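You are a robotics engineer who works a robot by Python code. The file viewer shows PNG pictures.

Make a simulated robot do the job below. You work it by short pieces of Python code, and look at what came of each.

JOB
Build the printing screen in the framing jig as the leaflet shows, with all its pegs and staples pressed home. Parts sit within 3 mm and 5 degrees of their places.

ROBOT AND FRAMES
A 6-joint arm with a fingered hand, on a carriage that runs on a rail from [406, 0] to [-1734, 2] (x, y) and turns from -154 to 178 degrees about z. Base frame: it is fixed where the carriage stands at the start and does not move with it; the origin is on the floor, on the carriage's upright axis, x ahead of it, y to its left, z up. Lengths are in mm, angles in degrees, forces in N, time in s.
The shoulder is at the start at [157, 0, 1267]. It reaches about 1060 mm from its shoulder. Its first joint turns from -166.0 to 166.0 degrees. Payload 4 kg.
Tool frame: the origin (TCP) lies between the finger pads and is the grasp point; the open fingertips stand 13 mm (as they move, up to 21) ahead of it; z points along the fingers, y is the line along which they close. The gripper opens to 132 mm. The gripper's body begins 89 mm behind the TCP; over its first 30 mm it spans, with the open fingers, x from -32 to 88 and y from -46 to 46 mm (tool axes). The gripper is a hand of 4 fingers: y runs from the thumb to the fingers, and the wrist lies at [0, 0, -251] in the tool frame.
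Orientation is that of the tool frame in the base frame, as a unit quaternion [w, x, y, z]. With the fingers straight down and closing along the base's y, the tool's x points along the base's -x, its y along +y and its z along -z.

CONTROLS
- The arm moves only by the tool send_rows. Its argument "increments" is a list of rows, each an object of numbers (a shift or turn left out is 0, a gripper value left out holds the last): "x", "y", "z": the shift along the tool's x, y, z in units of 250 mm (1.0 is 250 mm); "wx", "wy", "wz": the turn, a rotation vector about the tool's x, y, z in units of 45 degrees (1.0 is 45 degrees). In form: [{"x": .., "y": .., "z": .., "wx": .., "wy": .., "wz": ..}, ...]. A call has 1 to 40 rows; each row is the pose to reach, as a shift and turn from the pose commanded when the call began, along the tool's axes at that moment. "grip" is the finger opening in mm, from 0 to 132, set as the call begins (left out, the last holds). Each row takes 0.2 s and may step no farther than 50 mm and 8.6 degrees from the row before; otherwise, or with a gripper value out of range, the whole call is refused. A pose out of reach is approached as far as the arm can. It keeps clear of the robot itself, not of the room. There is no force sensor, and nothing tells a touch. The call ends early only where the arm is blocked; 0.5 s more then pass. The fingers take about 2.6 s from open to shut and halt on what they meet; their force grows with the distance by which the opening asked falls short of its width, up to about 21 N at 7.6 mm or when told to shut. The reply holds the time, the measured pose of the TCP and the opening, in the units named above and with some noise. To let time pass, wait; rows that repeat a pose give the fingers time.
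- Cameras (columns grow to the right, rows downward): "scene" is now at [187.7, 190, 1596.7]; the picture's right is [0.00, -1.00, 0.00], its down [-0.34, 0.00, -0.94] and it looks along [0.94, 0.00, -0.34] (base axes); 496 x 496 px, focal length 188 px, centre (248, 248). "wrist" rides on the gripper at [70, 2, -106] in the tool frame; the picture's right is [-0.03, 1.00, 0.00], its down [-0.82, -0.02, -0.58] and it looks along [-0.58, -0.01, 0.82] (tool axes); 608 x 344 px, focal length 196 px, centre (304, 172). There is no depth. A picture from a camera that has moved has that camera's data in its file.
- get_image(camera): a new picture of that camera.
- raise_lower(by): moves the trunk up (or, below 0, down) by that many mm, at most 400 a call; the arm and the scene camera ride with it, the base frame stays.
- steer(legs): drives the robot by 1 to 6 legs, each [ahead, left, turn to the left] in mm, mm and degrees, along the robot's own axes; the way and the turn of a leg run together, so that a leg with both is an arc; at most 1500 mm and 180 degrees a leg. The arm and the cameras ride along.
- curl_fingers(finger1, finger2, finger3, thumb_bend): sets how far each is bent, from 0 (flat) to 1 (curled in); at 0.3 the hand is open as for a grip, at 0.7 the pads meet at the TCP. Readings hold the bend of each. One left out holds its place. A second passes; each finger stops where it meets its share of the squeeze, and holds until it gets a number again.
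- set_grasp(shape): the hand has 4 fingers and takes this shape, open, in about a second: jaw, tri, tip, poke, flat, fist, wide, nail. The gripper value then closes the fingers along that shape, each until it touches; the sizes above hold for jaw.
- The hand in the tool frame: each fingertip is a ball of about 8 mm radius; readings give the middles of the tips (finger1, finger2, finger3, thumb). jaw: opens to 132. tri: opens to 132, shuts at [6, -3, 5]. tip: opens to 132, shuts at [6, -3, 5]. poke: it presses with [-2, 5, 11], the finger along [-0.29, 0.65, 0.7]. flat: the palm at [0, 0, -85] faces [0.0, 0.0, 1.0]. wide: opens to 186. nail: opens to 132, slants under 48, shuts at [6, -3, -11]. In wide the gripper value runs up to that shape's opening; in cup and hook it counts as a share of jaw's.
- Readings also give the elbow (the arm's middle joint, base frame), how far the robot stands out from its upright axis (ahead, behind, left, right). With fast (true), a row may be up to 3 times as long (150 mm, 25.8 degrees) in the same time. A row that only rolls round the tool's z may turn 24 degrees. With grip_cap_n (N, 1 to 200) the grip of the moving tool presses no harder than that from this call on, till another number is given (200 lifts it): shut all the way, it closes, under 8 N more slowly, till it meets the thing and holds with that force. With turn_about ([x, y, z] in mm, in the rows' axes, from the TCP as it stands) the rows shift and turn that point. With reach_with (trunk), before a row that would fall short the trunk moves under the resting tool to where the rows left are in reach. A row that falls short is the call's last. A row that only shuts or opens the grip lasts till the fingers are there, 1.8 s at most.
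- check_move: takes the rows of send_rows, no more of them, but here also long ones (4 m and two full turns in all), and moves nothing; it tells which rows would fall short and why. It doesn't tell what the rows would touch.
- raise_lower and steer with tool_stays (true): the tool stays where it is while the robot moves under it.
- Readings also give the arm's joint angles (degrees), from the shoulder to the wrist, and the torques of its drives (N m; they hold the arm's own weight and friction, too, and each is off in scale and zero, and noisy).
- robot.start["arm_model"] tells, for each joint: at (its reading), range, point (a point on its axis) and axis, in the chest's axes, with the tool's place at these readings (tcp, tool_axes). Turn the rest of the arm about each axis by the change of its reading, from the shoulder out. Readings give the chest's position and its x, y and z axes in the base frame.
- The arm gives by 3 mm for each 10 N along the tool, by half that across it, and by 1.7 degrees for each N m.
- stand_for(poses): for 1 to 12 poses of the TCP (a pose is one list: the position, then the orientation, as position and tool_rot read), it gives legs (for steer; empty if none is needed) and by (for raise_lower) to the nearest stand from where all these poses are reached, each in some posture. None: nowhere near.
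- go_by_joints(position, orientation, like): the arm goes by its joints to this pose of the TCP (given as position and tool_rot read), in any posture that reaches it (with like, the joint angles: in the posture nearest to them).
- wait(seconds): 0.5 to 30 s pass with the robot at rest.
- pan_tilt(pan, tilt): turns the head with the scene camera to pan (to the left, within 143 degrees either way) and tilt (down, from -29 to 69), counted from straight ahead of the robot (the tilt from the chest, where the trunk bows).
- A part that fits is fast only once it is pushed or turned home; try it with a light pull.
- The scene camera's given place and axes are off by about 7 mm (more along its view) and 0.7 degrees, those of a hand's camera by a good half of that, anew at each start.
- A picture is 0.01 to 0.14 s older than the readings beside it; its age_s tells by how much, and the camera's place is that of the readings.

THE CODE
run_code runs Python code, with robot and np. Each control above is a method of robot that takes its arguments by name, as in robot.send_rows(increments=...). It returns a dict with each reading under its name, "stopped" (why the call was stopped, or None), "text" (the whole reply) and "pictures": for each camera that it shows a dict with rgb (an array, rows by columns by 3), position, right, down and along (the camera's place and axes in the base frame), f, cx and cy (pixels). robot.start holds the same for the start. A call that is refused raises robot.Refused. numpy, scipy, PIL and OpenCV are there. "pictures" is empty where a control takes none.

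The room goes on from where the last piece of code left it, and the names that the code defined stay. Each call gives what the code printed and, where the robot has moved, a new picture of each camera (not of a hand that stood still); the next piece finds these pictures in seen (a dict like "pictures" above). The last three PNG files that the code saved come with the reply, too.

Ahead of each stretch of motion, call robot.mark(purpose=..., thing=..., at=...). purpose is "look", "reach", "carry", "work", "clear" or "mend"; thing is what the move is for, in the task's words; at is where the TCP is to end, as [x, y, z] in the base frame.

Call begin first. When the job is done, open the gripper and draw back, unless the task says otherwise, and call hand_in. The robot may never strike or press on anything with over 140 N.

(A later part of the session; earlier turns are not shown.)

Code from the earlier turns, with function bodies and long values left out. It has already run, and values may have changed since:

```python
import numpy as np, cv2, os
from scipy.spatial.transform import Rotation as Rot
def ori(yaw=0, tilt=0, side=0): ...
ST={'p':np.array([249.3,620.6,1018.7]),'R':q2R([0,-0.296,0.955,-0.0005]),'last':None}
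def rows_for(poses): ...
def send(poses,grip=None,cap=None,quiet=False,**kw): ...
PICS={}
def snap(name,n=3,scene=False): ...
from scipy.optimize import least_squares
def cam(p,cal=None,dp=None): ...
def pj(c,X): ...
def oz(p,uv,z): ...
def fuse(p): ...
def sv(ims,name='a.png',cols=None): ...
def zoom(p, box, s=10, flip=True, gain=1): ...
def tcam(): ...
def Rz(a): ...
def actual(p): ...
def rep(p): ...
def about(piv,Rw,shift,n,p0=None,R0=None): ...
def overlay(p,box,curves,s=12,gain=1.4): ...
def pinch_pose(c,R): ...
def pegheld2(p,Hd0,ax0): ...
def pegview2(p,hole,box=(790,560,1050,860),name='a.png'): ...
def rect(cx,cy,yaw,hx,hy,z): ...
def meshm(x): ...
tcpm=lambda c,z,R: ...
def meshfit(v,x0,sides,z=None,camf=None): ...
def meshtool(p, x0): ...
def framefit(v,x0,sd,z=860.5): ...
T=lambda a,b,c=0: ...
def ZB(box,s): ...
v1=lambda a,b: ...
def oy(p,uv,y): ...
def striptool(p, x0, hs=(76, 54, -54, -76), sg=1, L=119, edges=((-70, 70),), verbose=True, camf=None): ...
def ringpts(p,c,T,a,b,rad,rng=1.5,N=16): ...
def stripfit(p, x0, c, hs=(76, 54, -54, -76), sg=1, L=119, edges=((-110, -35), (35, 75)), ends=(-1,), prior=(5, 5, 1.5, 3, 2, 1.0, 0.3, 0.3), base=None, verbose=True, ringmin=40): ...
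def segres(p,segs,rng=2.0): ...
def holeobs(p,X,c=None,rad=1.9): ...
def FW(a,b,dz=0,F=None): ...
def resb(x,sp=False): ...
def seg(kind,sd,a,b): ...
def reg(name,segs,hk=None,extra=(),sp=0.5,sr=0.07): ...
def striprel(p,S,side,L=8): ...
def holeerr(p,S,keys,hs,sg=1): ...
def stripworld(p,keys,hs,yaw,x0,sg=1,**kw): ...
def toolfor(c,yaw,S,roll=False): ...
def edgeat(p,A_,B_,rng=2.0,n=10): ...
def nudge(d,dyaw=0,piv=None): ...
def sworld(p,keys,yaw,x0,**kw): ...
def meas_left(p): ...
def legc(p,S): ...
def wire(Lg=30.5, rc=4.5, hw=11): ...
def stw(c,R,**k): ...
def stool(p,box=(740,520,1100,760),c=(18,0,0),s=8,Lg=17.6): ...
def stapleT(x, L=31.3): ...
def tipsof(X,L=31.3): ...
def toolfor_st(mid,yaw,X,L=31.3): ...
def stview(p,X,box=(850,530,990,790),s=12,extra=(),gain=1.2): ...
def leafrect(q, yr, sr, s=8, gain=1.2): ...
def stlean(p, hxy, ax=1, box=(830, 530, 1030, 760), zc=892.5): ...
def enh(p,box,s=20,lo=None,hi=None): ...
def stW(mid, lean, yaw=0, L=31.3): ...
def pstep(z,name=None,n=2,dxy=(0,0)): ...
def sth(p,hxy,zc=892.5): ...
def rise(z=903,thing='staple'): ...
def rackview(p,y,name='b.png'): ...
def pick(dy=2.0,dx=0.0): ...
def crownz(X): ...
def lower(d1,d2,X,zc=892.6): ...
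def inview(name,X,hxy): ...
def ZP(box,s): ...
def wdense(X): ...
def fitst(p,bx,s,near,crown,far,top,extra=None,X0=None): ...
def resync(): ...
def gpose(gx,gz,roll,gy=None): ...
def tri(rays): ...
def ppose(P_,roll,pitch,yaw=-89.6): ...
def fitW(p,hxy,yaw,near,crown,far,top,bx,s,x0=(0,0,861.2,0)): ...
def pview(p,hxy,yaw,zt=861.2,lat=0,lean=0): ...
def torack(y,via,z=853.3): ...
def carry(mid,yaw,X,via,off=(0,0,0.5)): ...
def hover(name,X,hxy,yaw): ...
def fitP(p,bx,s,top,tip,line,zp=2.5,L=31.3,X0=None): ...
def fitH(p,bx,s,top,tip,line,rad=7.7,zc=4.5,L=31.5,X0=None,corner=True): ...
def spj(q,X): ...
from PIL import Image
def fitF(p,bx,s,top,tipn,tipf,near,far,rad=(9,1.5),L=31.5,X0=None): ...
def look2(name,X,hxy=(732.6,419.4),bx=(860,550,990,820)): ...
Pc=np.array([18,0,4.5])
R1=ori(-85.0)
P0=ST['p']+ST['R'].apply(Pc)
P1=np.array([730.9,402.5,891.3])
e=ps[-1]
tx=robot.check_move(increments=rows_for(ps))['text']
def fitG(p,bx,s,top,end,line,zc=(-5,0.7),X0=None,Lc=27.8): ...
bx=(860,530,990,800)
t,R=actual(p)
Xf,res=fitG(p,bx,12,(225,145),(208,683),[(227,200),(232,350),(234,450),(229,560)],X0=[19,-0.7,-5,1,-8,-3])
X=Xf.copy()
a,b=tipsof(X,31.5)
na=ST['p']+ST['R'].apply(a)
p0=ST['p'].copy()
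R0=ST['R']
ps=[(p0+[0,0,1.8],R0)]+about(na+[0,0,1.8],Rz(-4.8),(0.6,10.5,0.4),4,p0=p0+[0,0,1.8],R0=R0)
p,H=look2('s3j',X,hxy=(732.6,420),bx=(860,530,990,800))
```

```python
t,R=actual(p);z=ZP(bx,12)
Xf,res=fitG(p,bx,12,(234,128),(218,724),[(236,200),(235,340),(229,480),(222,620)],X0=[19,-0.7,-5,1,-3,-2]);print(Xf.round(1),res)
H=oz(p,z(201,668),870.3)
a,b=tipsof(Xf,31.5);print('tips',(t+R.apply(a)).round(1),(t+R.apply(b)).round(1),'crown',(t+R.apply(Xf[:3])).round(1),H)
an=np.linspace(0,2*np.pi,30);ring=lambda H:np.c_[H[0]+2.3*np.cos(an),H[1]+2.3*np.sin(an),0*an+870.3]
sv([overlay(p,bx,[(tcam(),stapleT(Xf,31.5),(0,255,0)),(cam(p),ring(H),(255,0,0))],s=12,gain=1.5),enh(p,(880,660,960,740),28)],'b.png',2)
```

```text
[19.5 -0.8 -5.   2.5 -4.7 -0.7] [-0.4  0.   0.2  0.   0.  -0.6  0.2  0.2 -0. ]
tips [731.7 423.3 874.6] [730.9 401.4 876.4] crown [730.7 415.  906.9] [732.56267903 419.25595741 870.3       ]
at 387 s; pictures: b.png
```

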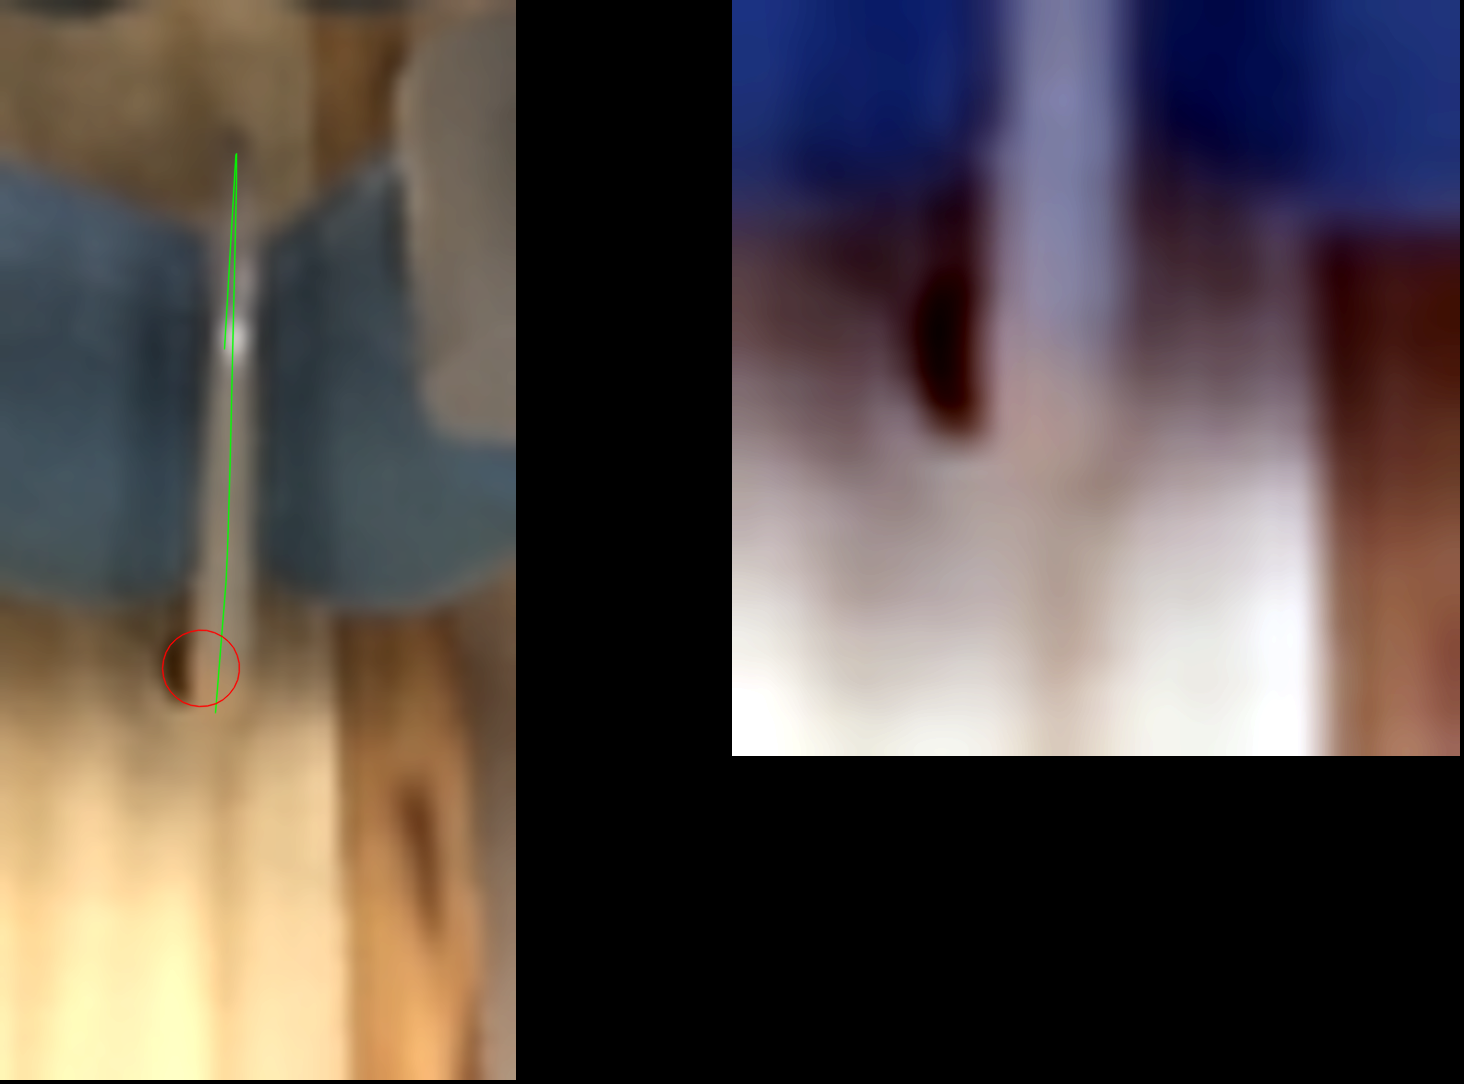

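```python
X=Xf.copy();a,b=tipsof(X,31.5);na=ST['p']+ST['R'].apply(a)
ps=about(na,Rz(1.8),(0.7,-4.0,-1.8),3)
robot.mark(purpose='carry',thing='staple',at=[float(v) for v in ps[-1][0]]);send(ps)
p,H=look2('s3k',X,hxy=(732.6,419.4),bx=(860,530,990,770))
```

```text
t 387.4 cmd [732.6 391.  900.2] err [-0.1  0.6 -1. ] rot err [-0.08 -0.08  0.19] w 0.0 stopped None
actual [733.33 391.75 899.29] rot err [-0.11 -0.2   0.23] yaw -87.77 pos err [ 0.74  0.71 -0.91]
hole (array([732.53, 420.3 ,   2.3 ]), 17, 0.16)
tips [732.42 419.56 871.96] [732.3  397.63 873.81] crown [731.76 411.24 904.27]
at 387 s; pictures: scene, wrist, b.png
```

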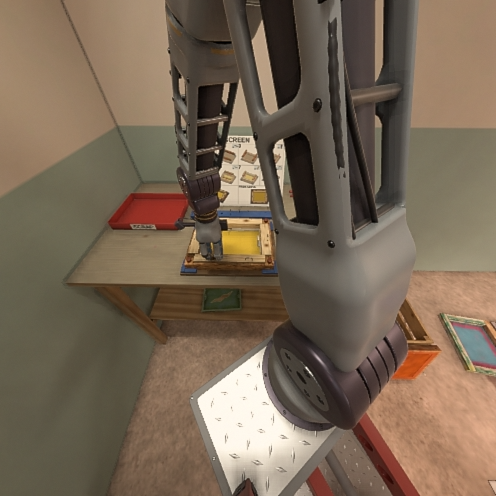

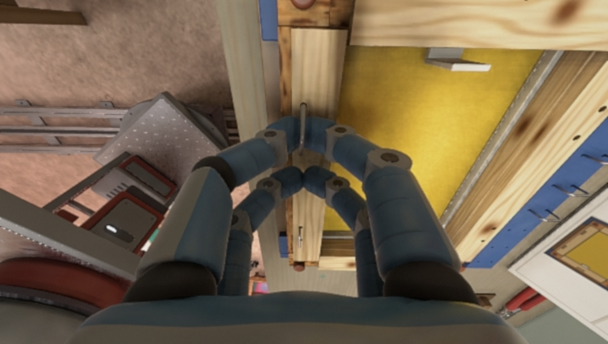

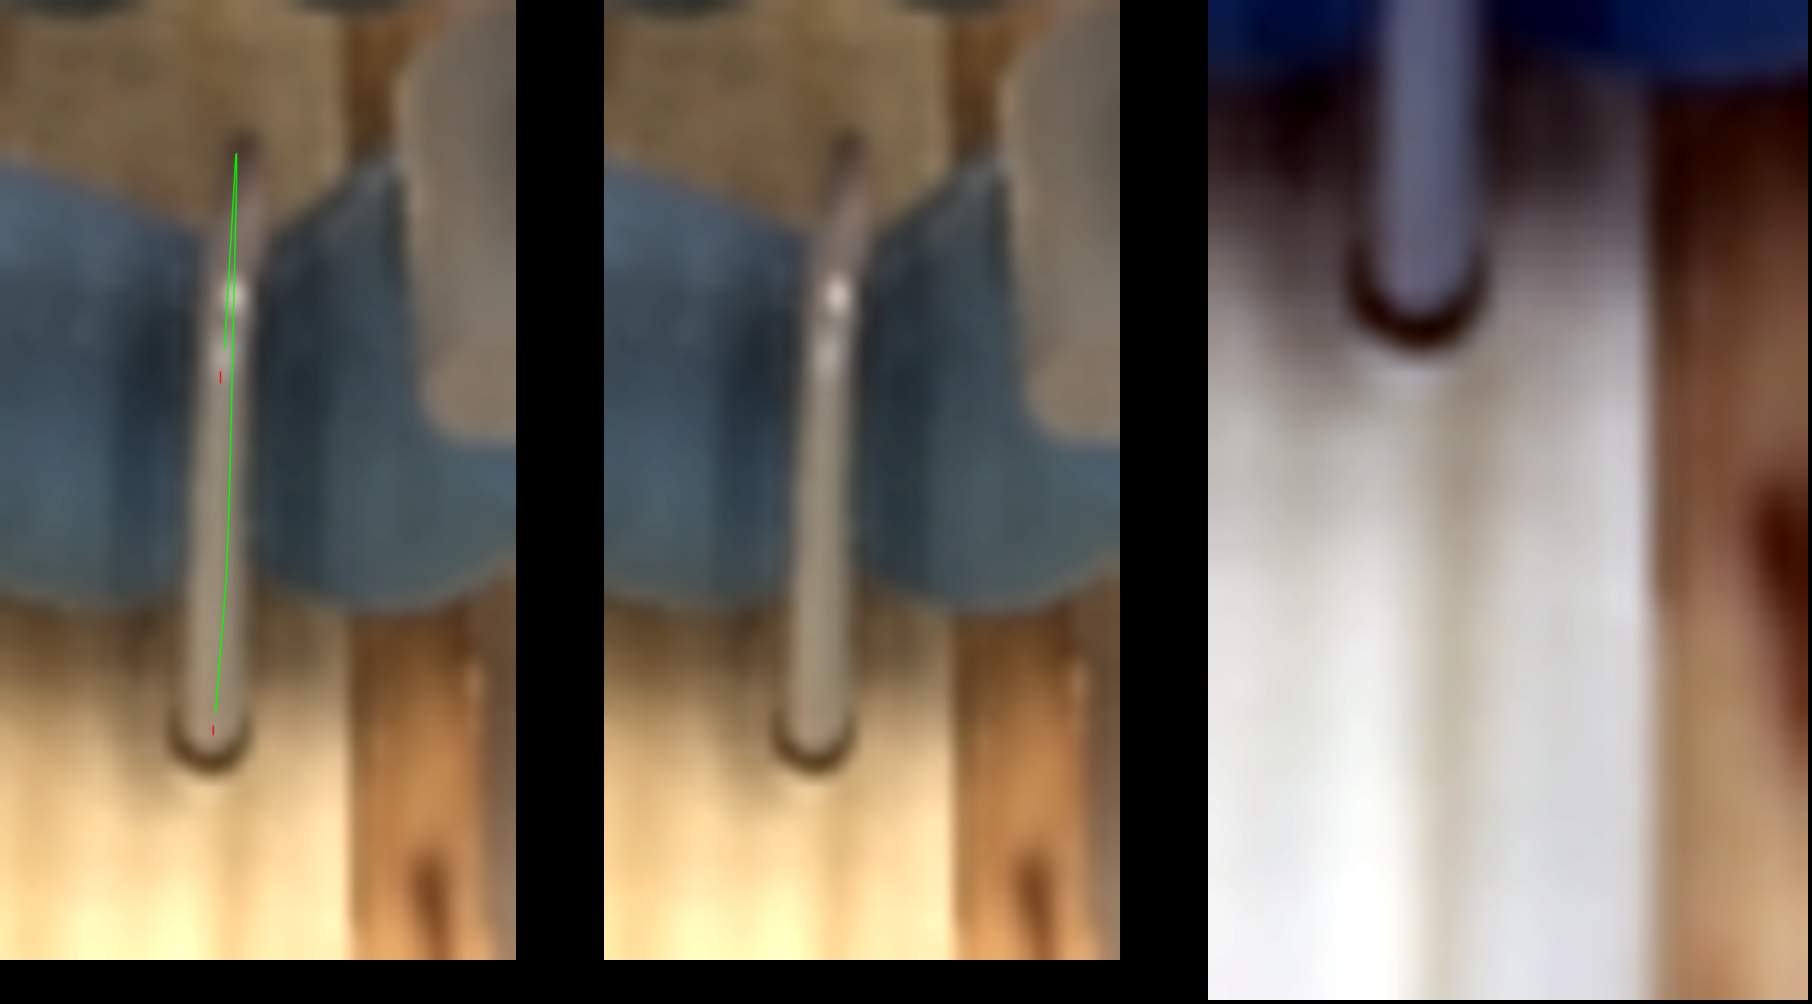

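```python
bx=(860,530,990,770);t,R=actual(p);z=ZP(bx,12)
for zc in (-5,-3.5):
  for Lc in (27.8,29.5):
    Xf,res=fitG(p,bx,12,(242,130),(211,758),[(236,220),(226,400),(220,560),(214,700)],X0=[19,-0.7,-5,3,0,-2],zc=(zc,0.5),Lc=Lc);print(Xf.round(1),res)
    a,b=tipsof(Xf,31.5);print('tips',(t+R.apply(a)).round(1),(t+R.apply(b)).round(1),'crown',(t+R.apply(Xf[:3])).round(1),oz(p,z(210,735),870.3))
    if zc==-5 and Lc<28: Xb=Xf
sv([enh(PICS[k],(880,540,970,760),12) for k in ['s3i','s3j','s3k','s2c','s2h']],'b.png',5)
print(ST['last']['fingertips'])
```

```text
[18.7 -0.7 -5.   4.   1.4 -0.6] [ 0.3  0.  -0.2 -0.   0.1  0.3 -0.2 -0.1  0. ]
tips [732.6 422.2 873. ] [731.9 400.2 872.5] crown [731.8 410.5 904.2] [732.72006219 420.30673735 870.3       ]
[19.1 -0.7 -5.   4.  -0.5 -0.5] [ 0.3 -0.  -0.2  0.   0.1  0.3 -0.2 -0.1 -0. ]
tips [732.6 421.4 872.7] [731.9 399.4 872.9] crown [731.9 410.8 904.3] [732.72006219 420.30673735 870.3       ]
[17.6 -0.8 -3.5  4.1  3.  -0.7] [ 0.3  0.  -0.2 -0.   0.1  0.3 -0.3 -0.1  0. ]
tips [732.6 421.9 871.9] [731.9 400.  870.7] crown [731.8 409.3 902.7] [732.72006219 420.30673735 870.3       ]
[17.9 -0.8 -3.5  4.   1.  -0.6] [ 0.3  0.  -0.2 -0.   0.1  0.3 -0.3 -0.1  0. ]
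tips [732.6 421.1 871.4] [731.9 399.1 871.1] crown [731.9 409.6 902.7] [732.72006219 420.30673735 870.3       ]
[[17.7, 3.8, 3.8], [-18.2, 6.0, 5.2], [-17.8, -5.8, 5.6], [18.5, -5.3, 4.7]]
at 387 s; pictures: b.png
```

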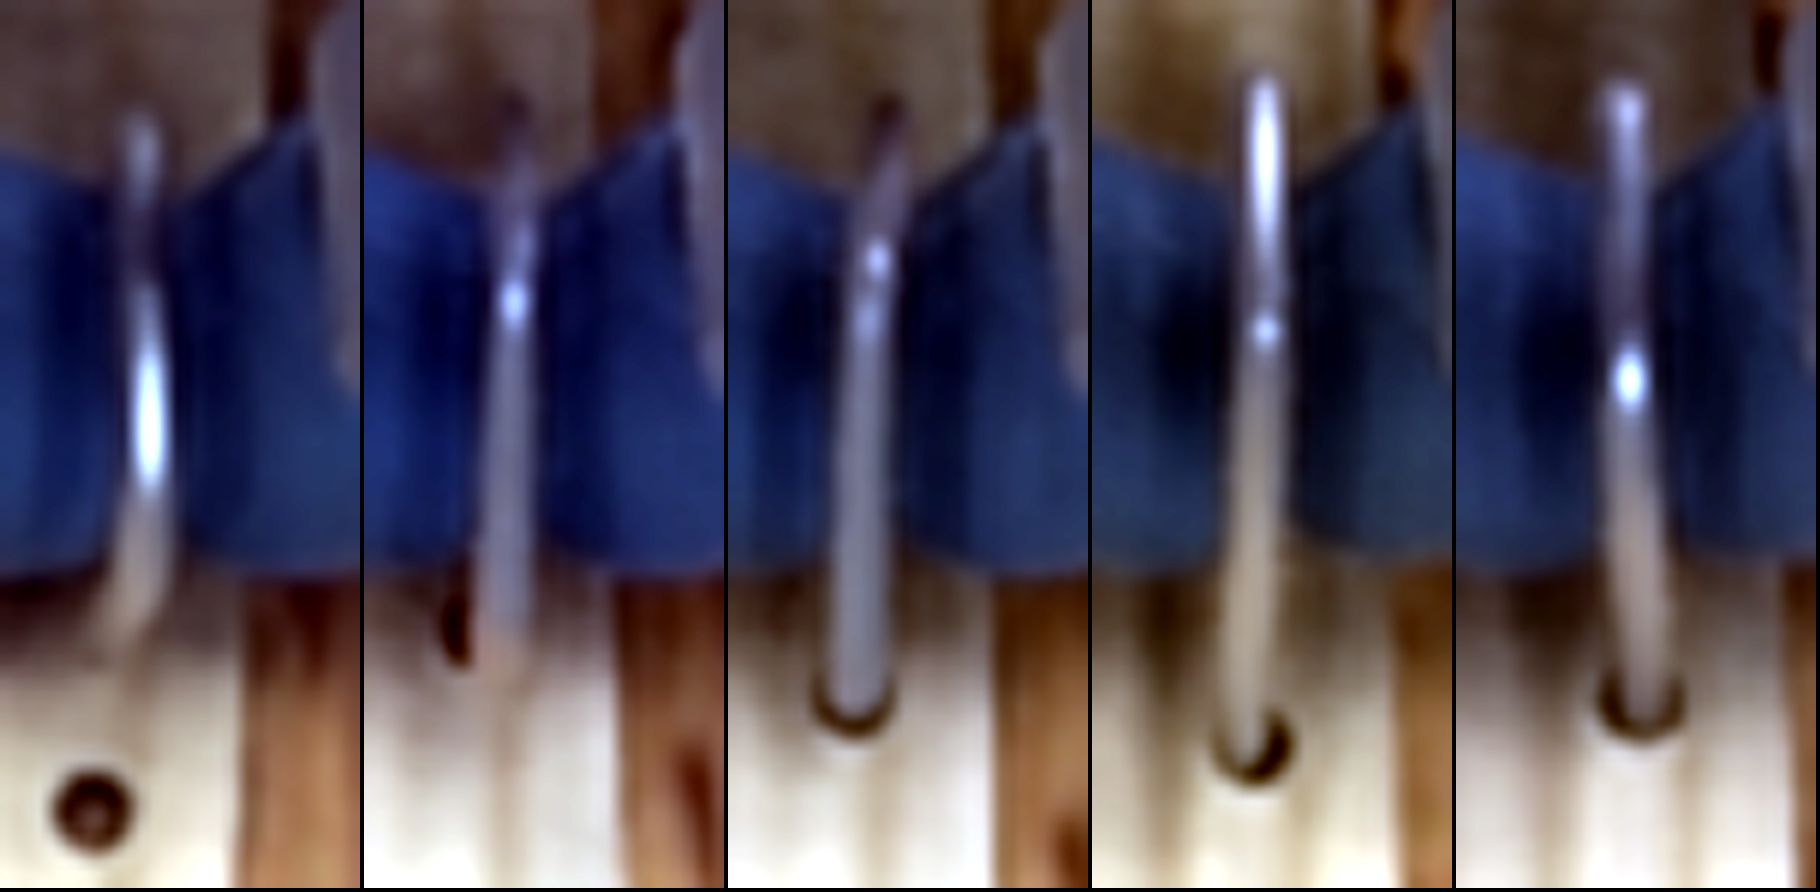

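```python
def fitB(p,bx,s,ftip,end,line,X0,rad=(8.8,1.0)):
    z=ZP(bx,s)
    def f(X):
        W_=stapleT(X,31.5);d=np.r_[0,np.cumsum(np.linalg.norm(np.diff(W_,axis=0),axis=1))];t=np.linspace(0,d[-1],800);W_=np.stack([np.interp(t,d,W_[:,i]) for i in range(3)],1)
        q=pj(tcam(),W_);k=q[:,1].argmin();r=list((q[k]-[0,1.5*196/115]-z(*end))/[0.4,0.4])+list((q[-1]-z(*ftip))/0.6)
        for pt in line:
            u=z(*pt);Q=q[k:];i=np.argmin(abs(Q[:,1]-u[1]));r.append((u[0]-Q[i,0])/0.3)
        c=Rot.from_euler('zyx',X[3:6],degrees=True).inv().apply(np.array([18,-0.7,4.5])-X[:3]);f.c=c
        r.append((c[2]-rad[0])/rad[1]);r.append((c[0]+11-8.5)/2);r.append(c[1]/1.0);return np.array(r)
    s_=least_squares(f,np.array(X0,float),diff_step=1e-2);f(s_.x);return s_.x,s_.fun.round(1),f.c.round(1)
ims=[]
for k,ft,en,ln in [('s3j',(234,128),(218,724),[(236,200),(235,340),(229,480),(222,620)]),('s3k',(242,130),(211,758),[(236,220),(226,400),(220,560),(214,700)])]:
    q=PICS[k];t,R=actual(q);Xf,res,c=fitB(q,bx,12,ft,en,ln,[25,-0.6,0,2,-42,1]);print(k,Xf.round(1),res,c)
    a,b=tipsof(Xf,31.5);print('tips',(t+R.apply(a)).round(1),(t+R.apply(b)).round(1),'crown',(t+R.apply(Xf[:3])).round(1))
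    ims.append(overlay(q,bx,[(tcam(),stapleT(Xf,31.5),(0,255,0))],s=12,gain=1.6))
sv(ims,'b.png',2)
q=snap('sc',8,scene=True);u=spj(q,(733,408,885))
Image.fromarray(cv2.resize(q['rgb'][int(u[1])-14:int(u[1])+12,int(u[0])-18:int(u[0])+18],None,fx=30,fy=30,interpolation=cv2.INTER_CUBIC)).save('a.png')
```

```text
s3j [ 26.8  -0.4   0.7   4.3 -46.    1.7] [ 0.   0.1 -0.1 -0.  -0.1  0.  -0.   0.1  0.1 -0.4  0.1] [-3.4  0.1  8.9]
tips [731.3 407.1 871.4] [730.2 391.9 887.2] crown [731.1 422.2 901.1]
s3k [ 28.5   0.    2.7   6.1 -51.    4.4] [-0.3  0.2  0.1 -0.1  0.   0.1 -0.2 -0.2  0.5 -1.4 -0. ] [-5.2 -0.   9.3]
tips [732.  402.5 868.2] [731.5 388.8 885.4] crown [732.3 420.2 896.5]
at 387 s; pictures: b.png, a.png
```

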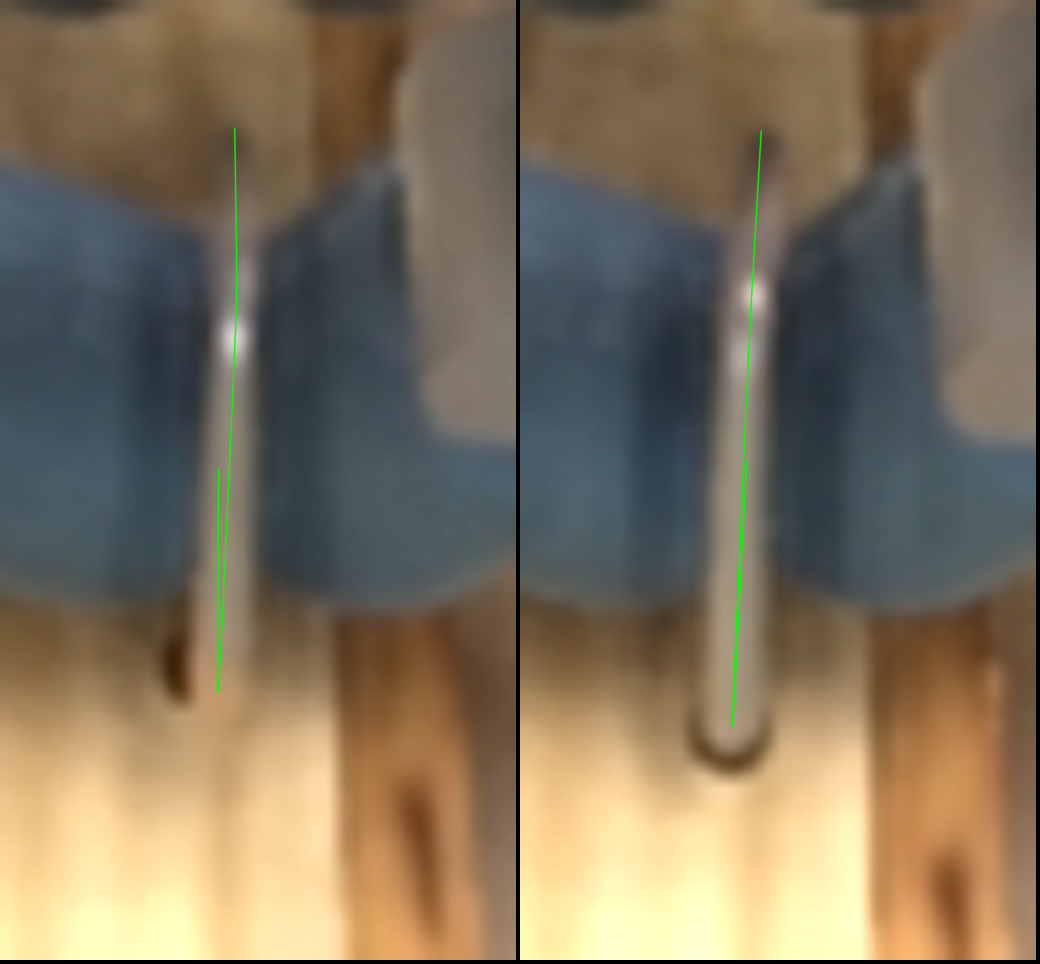

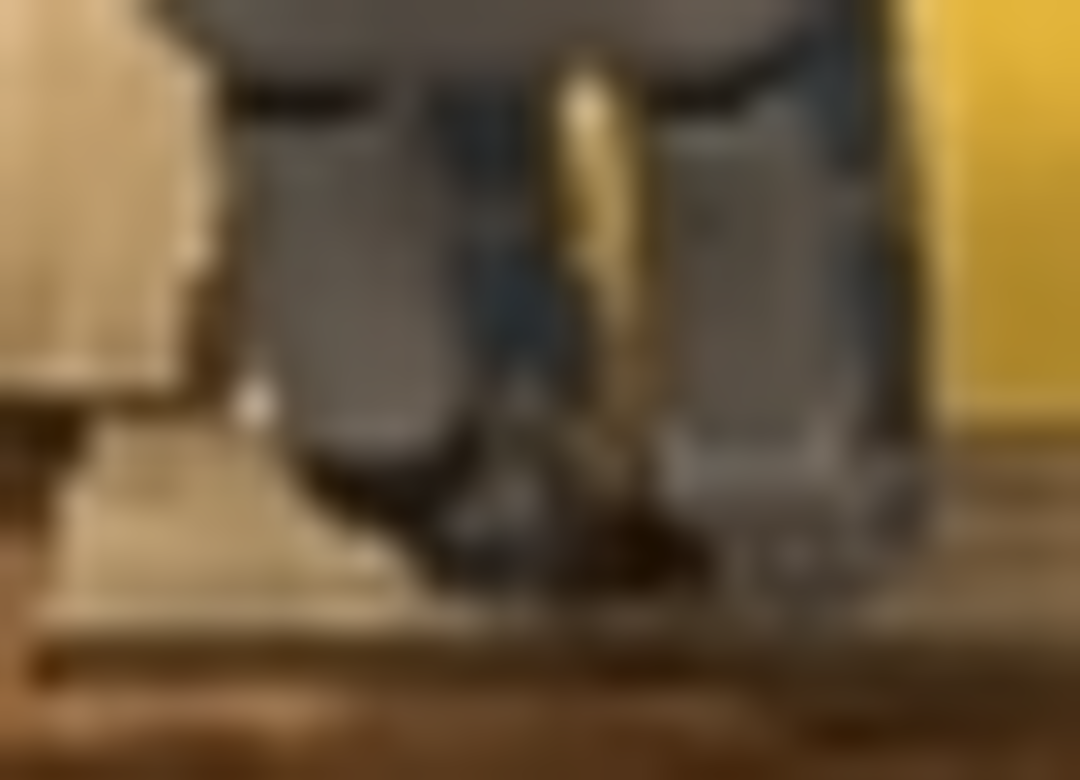

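```python
P0=ST['p']+ST['R'].apply(Pc);print(P0);yh=419.2
def fp(y,z,yaw=-88.3,x=None):
    R_=ori(yaw);return np.array([P0[0]+0.4 if x is None else x,y,z])-R_.apply(Pc),R_
seq=[(P0[1],898),(P0[1]+1.5,901),(P0[1]+7,901.5),(yh+4,901.5),(yh+9,900.5),(yh+10.5,898.3),(yh+9.5,896.7),(yh+7.3,896.2),(yh+5,895.3),(yh+2.5,894.9),(yh,894.9),(yh-2.5,894.9)]
ps=[fp(*s) for s in seq]
robot.mark(purpose='mend',thing='staple',at=[float(v) for v in ps[-1][0]]);send(ps)
X=np.array([25,-0.6,-3,2,-26,0.])
p,H=look2('s3l',X,hxy=(732.6,419.8),bx=(860,530,990,770));print(actual(p)[0]+actual(p)[1].apply(Pc))
```

```text
[731.95569883 409.03075311 895.7       ]
t 390.1 cmd [732.9 398.7 899.4] err [ 0.4 -0.3  1.1] rot err [-0.16 -0.16  0.08] w 0.0 stopped None
actual [733.15 398.88 899.67] rot err [-0.14 -0.19  0.09] yaw -88.21 pos err [0.26 0.17 0.27]
hole (array([731.12, 418.88,   2.25]), 18, 0.53)
tips [732.37 419.86 869.49] [732.19 400.11 879.17] crown [731.76 423.86 902.61]
[732.59864184 416.86143609 895.12481601]
at 390 s; pictures: scene, wrist, b.png
```

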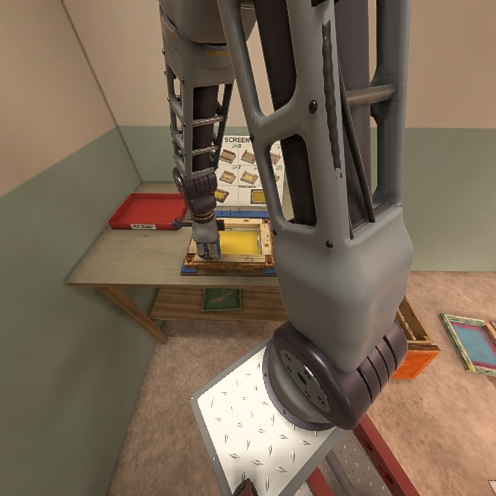

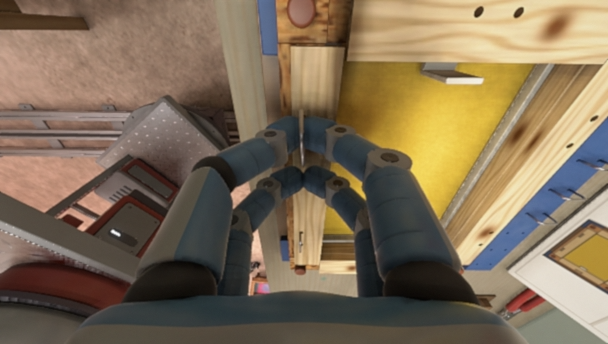

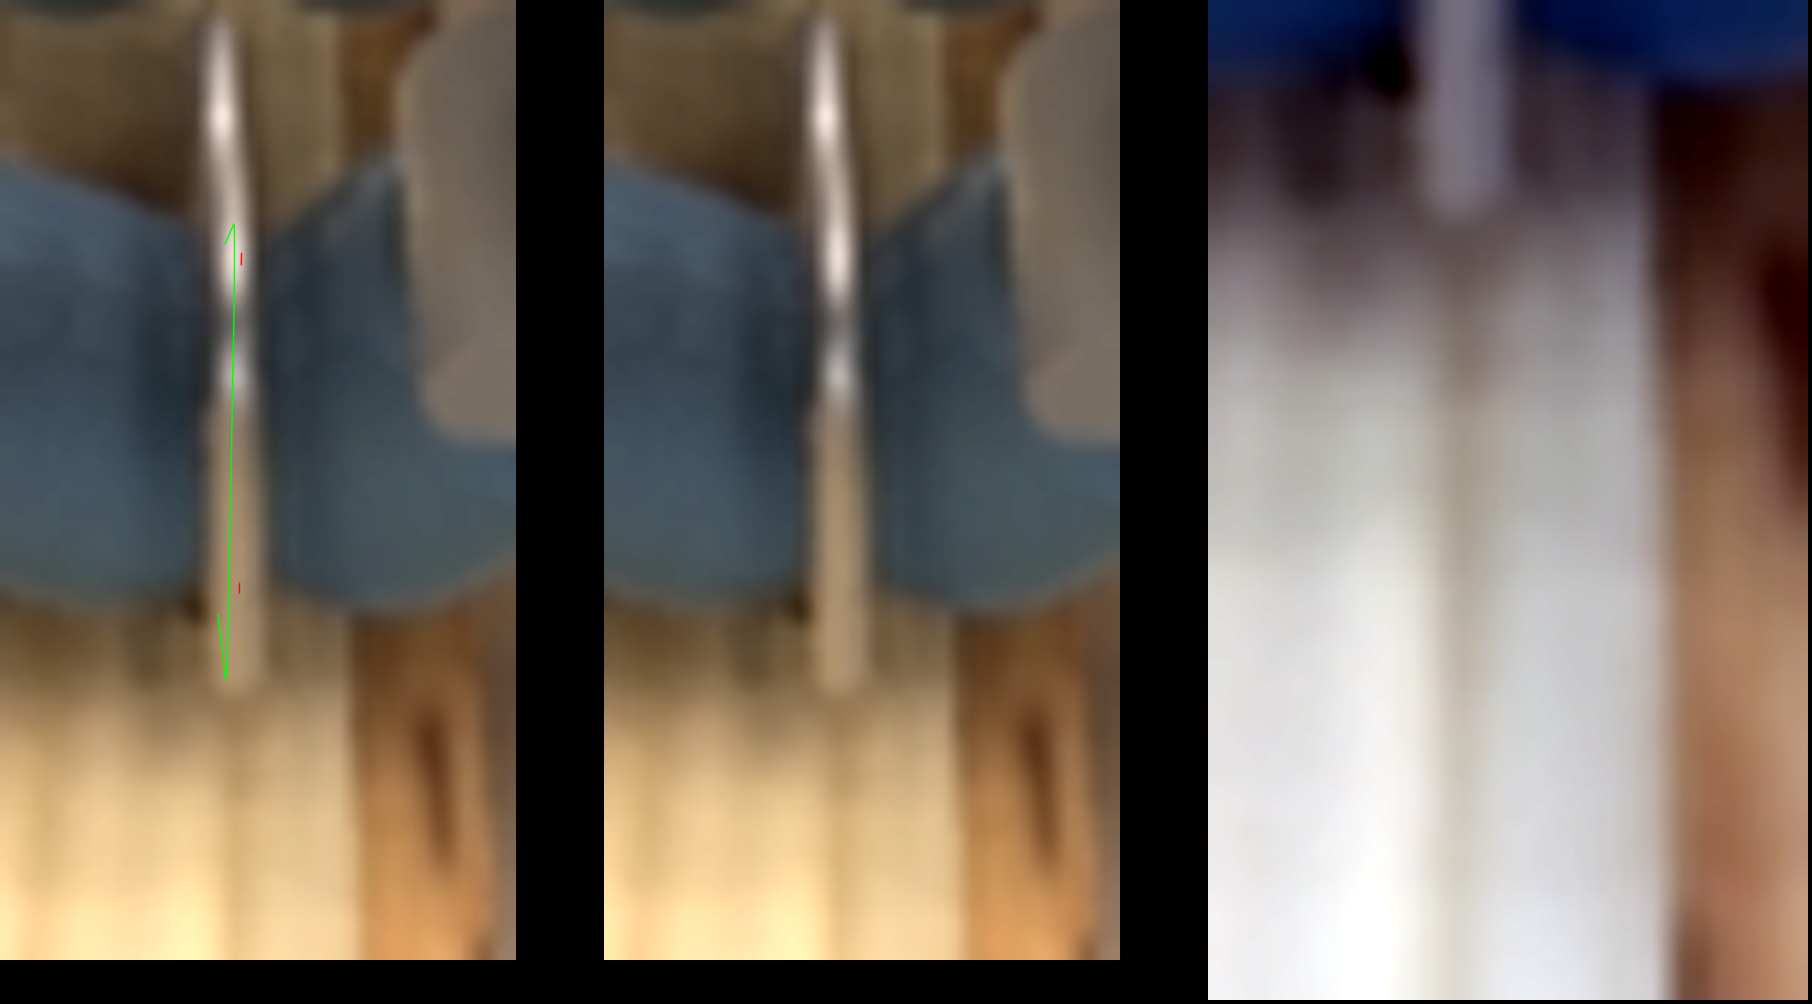

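```python
t,R=actual(p)
Xf,res,c=fitB(p,bx,12,(218,12),(235,697),[(222,110),(233,245),(234,385),(235,520),(236,640)],[26,-0.6,3,-2,-60,1]);print(Xf.round(1),res,c)
a,b=tipsof(Xf,31.5);print('tips',(t+R.apply(a)).round(1),(t+R.apply(b)).round(1),'crown',(t+R.apply(Xf[:3])).round(1))
print(ST['last']['fingertips'])
bx4=(820,490,1030,770)
sv([overlay(p,bx4,[(tcam(),stapleT(Xf,31.5),(0,255,0)),(cam(p),ring((732.6,419.6)),(255,0,0))],s=11,gain=1.6),zoom(p,bx4,11,gain=2)],'b.png',2)
q=snap('sc',8,scene=True);u=spj(q,(733,412,885))
Image.fromarray(cv2.resize(q['rgb'][int(u[1])-14:int(u[1])+12,int(u[0])-18:int(u[0])+18],None,fx=30,fy=30,interpolation=cv2.INTER_CUBIC)).save('a.png')
```

```text
[ 27.3  -0.8   3.7  -0.7 -67.3  -0.9] [ 0.1  0.1 -0.1 -0.1  0.4 -0.9  0.4  0.3 -0.1  0.1 -0.2  0.1] [-2.9  0.1  8.9]
tips [732.5 401.3 873.6] [732.7 392.9 894. ] crown [731.5 426.2 895.9]
[[17.7, 3.8, 3.8], [-18.2, 6.0, 5.2], [-17.8, -5.8, 5.6], [18.5, -5.3, 4.7]]
at 390 s; pictures: b.png, a.png
```

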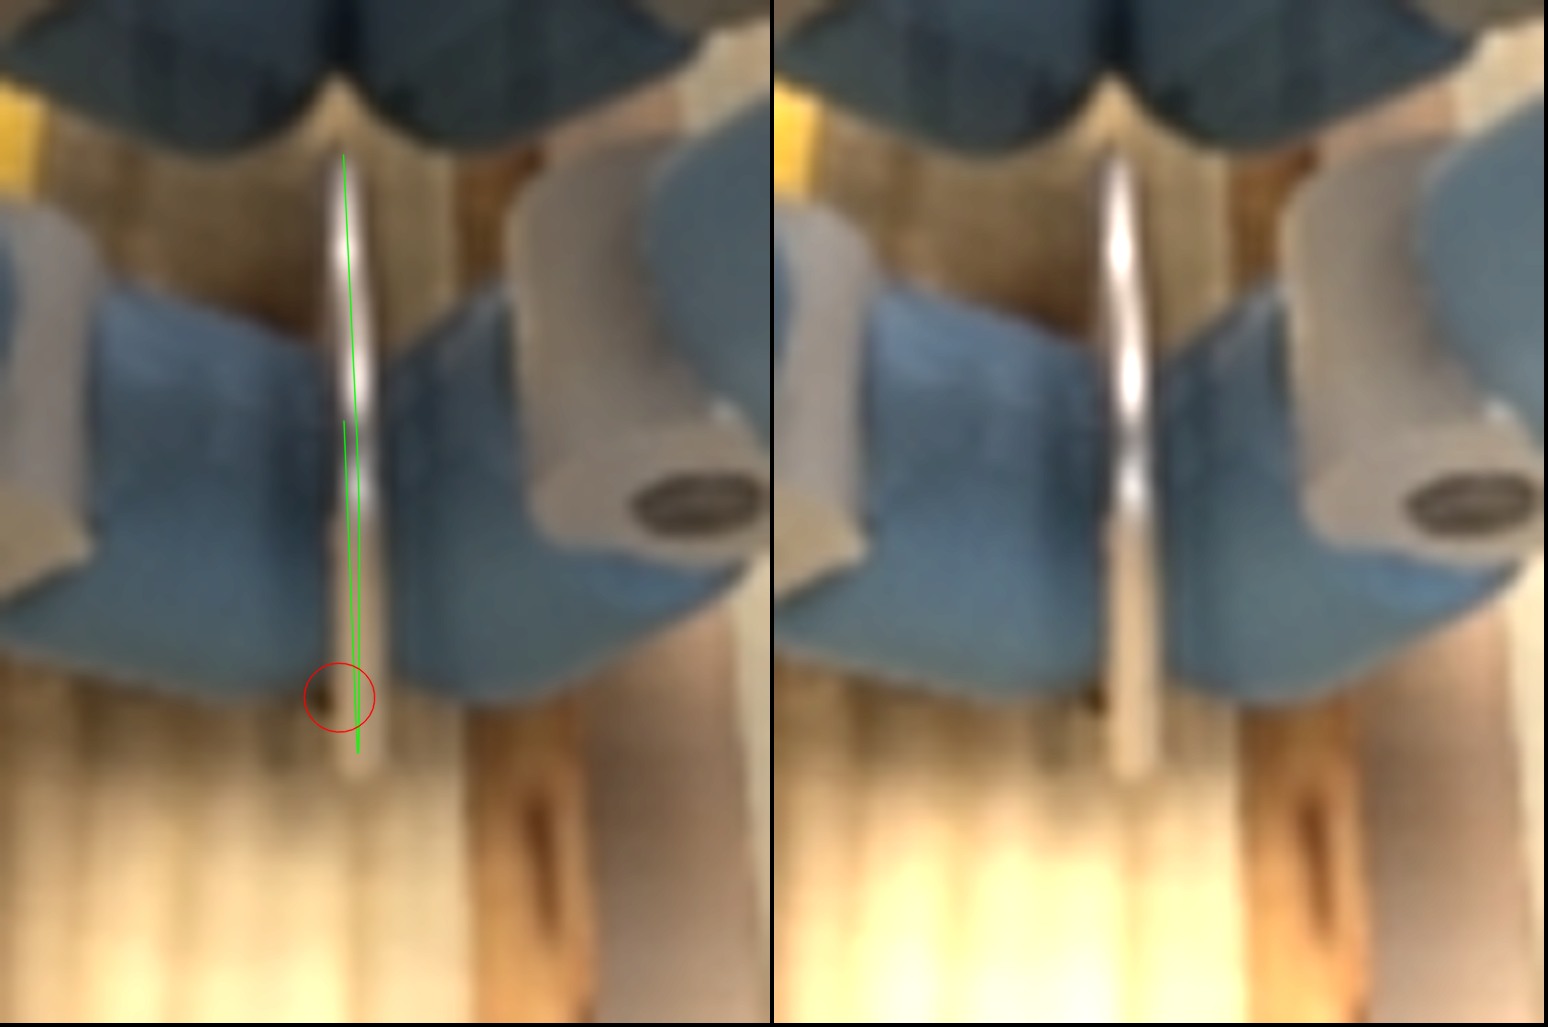

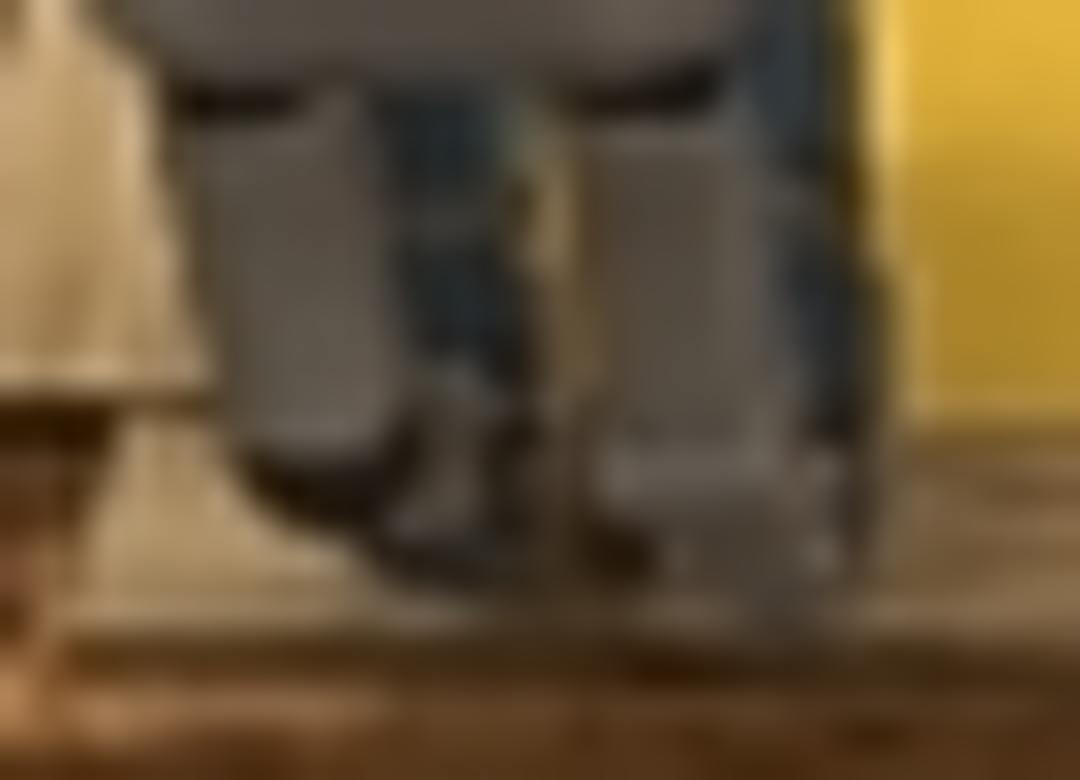

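```python
X=Xf.copy();P0=ST['p']+ST['R'].apply(Pc);print(P0)
def fq(y,z,pit,yaw=-89.6,x=732.3):
    R_=Rot.from_euler('x',pit,degrees=True)*ori(yaw);return np.array([x,y,z])-R_.apply(Pc),R_
seq=[(P0[1]+0.5,897.3,0,-88.5),(P0[1]+3,900,4,-88.8),(P0[1]+7,901.5,8,-89.1),(P0[1]+11,902,12,-89.4),(P0[1]+14.5,902,16,-89.6),(yh+14,901.3,19,-89.6),(yh+14.5,900.5,20,-89.6)]
ps=[fq(*s) for s in seq]
for q in ps: print((q[0]+q[1].apply(tipsof(X,31.5)[0])).round(1),(q[0]+q[1].apply([-18,0,5])).round(1))
tx=robot.check_move(increments=rows_for(ps))['text'];assert tx.startswith('every'),tx
robot.mark(purpose='mend',thing='staple',at=[float(v) for v in ps[-1][0]]);send(ps)
p=snap('s3m',5);fuse(p);rep(p);t,R=actual(p)
a,b=tipsof(X,31.5);print('tips',(t+R.apply(a)).round(1),(t+R.apply(b)).round(1))
bx=(860,490,990,770)
sv([overlay(p,bx,[(tcam(),stapleT(X,31.5),(0,255,0)),(cam(p),ring((732.6,419.6)),(255,0,0)),(cam(p),ring((732.5,397.6)),(255,0,0))],s=11,gain=1.6),zoom(p,bx,11,gain=1.6)],'b.png',2)
```

```text
[732.35569883 416.7        894.9       ]
[732.1 401.7 875.8] [733.2 381.2 896.8]
[732.  405.7 877.5] [733.1 383.8 897. ]
[731.9 411.4 878. ] [732.9 388.1 896. ]
[731.8 417.  877.7] [732.7 392.6 894. ]
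[731.8 422.2 877.1] [732.6 396.7 891.6]
[731.8 425.6 875.9] [732.6 399.3 889.1]
[731.8 426.5 875. ] [732.6 400.  887.7]
t 391.9 cmd [732.4 415.2 898.6] err [-0.7 -1.1 -0.1] rot err [ 0.2   0.08 -0.06] w 0.0 stopped None
actual [732.03 415.11 898.34] rot err [0.15 0.06 0.02] yaw -89.58 pos err [-0.4  -0.13 -0.23]
tips [731.3 426.4 874.8] [731.4 411.5 890.9]
at 392 s; pictures: scene, wrist, b.png
```

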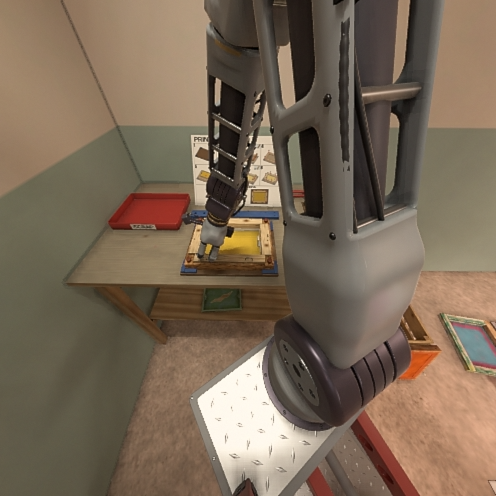

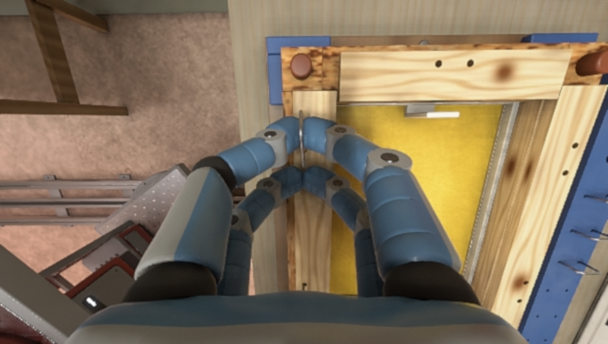

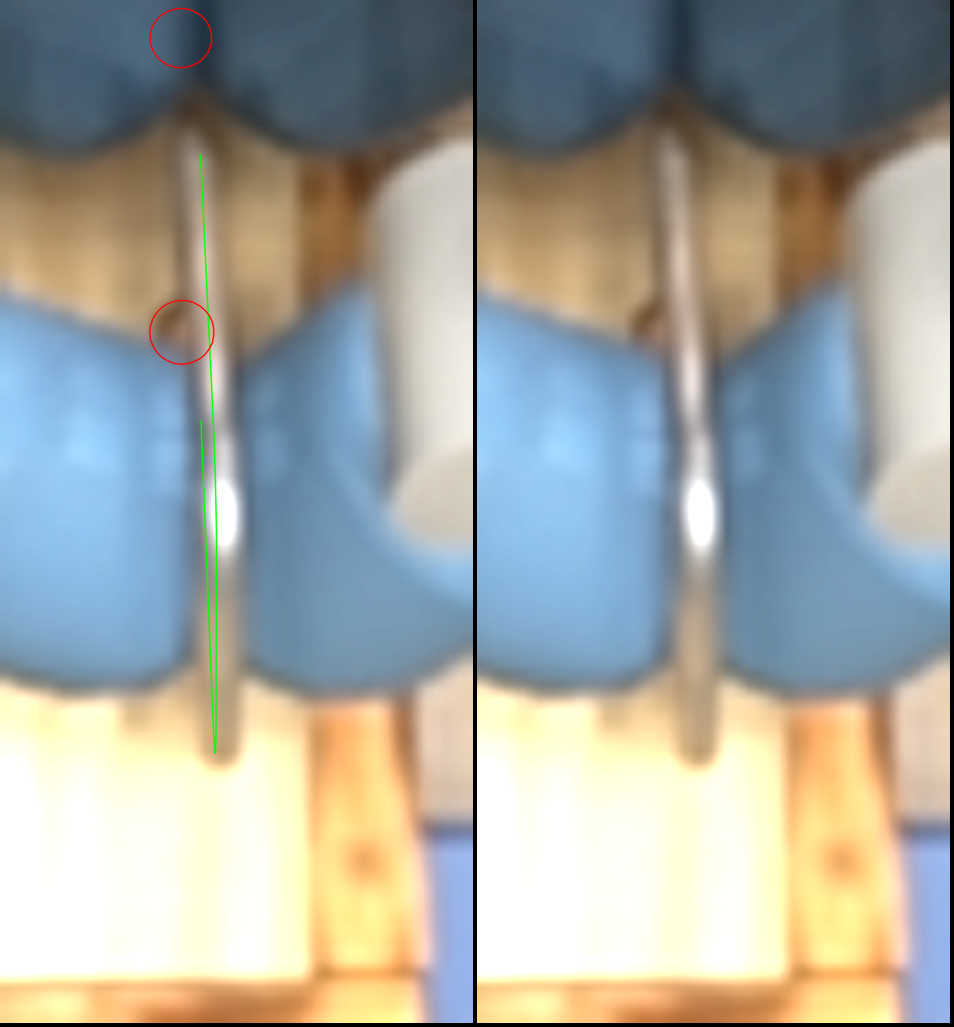

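```python
z=ZP(bx,11);H=oz(p,z(187,328),870.3);print(H)
for ft in (105,125):
    Xf,res,c=fitB(p,bx,11,(190,ft),(221,770),[(200,220),(213,380),(224,520),(221,620),(221,720)],[27,-0.8,4,-2,-70,-1]);print(Xf.round(1),res,c)
    a,b=tipsof(Xf,31.5);print('tips',(t+R.apply(a)).round(1),(t+R.apply(b)).round(1),'crown',(t+R.apply(Xf[:3])).round(1),'finger',(t+R.apply(Pc)).round(1))
sv([enh(p,(880,495,950,570),30),enh(PICS['s3l'],(880,495,950,570),30)],'b.png',2)
```

```text
[732.22891106 419.29915528 870.3       ]
[ 28.   -1.2   4.7 -11.9 -80.  -12.5] [ 0.4  0.8 -0.2 -0.8 -0.  -0.2 -0.4  0.9 -0.   1.1  0.3  0.1] [-1.9  0.1  9.9]
tips [732.1 421.3 878.3] [732.  410.3 897.4] crown [730.7 443.  903.6] finger [731.9 433.6 900.3]
[ 27.4  -1.2   4.6  -7.1 -74.5  -7.8] [ 0.3  0.2 -0.3 -0.1 -0.1 -0.  -0.3  0.6 -0.   0.2 -0.1  0.2] [-2.6  0.2  9. ]
tips [732.  423.2 876.2] [732.  410.4 894.1] crown [730.7 442.4 903.4] finger [731.9 433.6 900.3]
at 392 s; pictures: b.png
```

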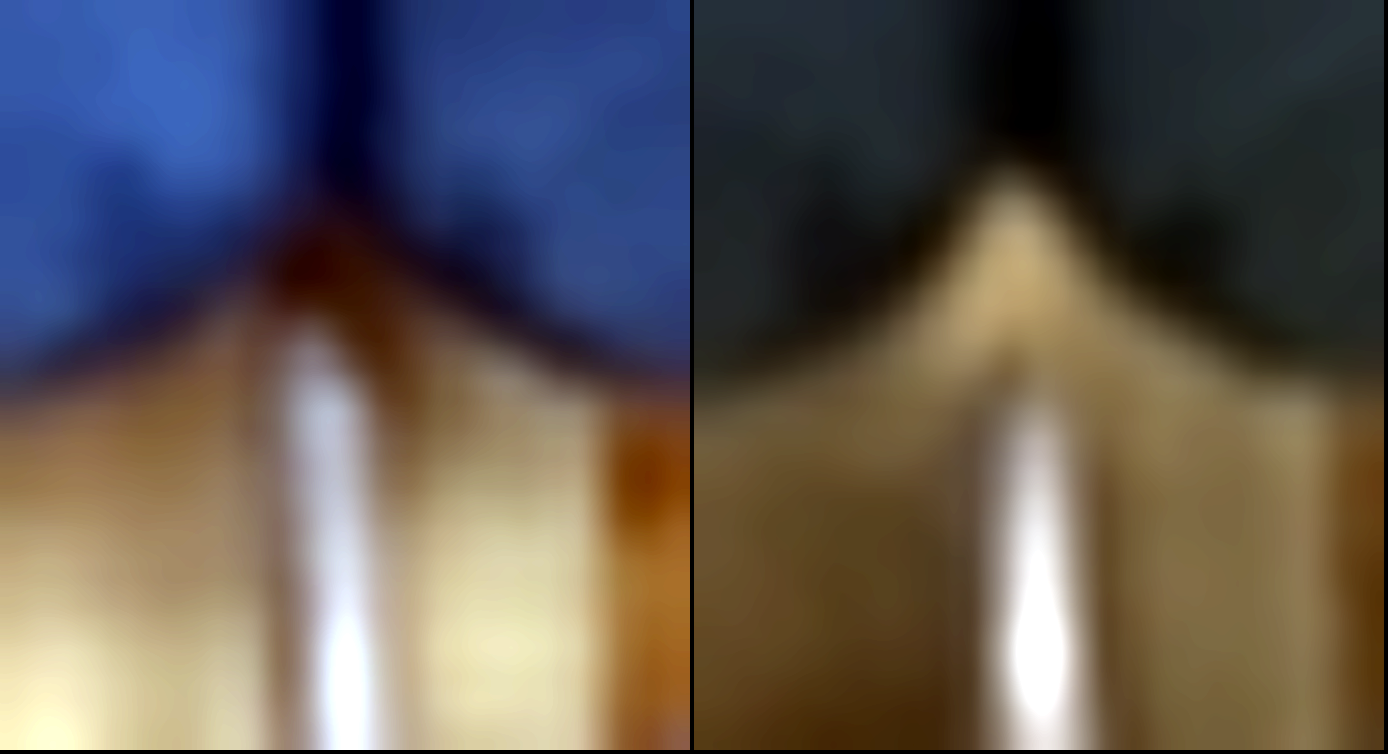

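```python
seq=[(433.7,898,20),(433.5,895.8,20),(432,894.6,20),(430,893.5,20),(428,893.0,20),(426,893.4,20),(423.5,894.2,20),(421,894.7,20),(418.5,894.9,20)]
ps=[fq(*s,x=732.5) for s in seq]
tx=robot.check_move(increments=rows_for(ps))['text'];assert tx.startswith('every'),tx
robot.mark(purpose='mend',thing='staple',at=[float(v) for v in ps[-1][0]]);send(ps)
p=snap('s3n',5);fuse(p);rep(p);t,R=actual(p);print('finger',(t+R.apply(Pc)).round(1))
X=np.array([27,-0.8,2,0,-53,0.]);a,b=tipsof(X,31.5);print('tips',(t+R.apply(a)).round(1),(t+R.apply(b)).round(1))
bx=(860,490,990,770)
sv([overlay(p,bx,[(tcam(),stapleT(X,31.5),(0,255,0)),(cam(p),ring((732.4,419.4)),(255,0,0)),(cam(p),ring((732.3,397.4)),(255,0,0))],s=11,gain=1.4),zoom(p,bx,11,gain=1.4),zoom(PICS['s3m'],bx,11,gain=1.4)],'b.png',3)
```

```text
t 394.0 cmd [732.6 400.  893. ] err [ 0.3 -0.  -0.5] rot err [ 0.2   0.08 -0.06] w 0.0 stopped None
actual [733.56 400.19 893.03] rot err [0.17 0.04 0.01] yaw -89.58 pos err [0.94 0.14 0.06]
finger [733.4 418.6 895. ]
tips [732.7 418.4 868. ] [732.8 399.9 880. ]
at 394 s; pictures: scene, wrist, b.png
```

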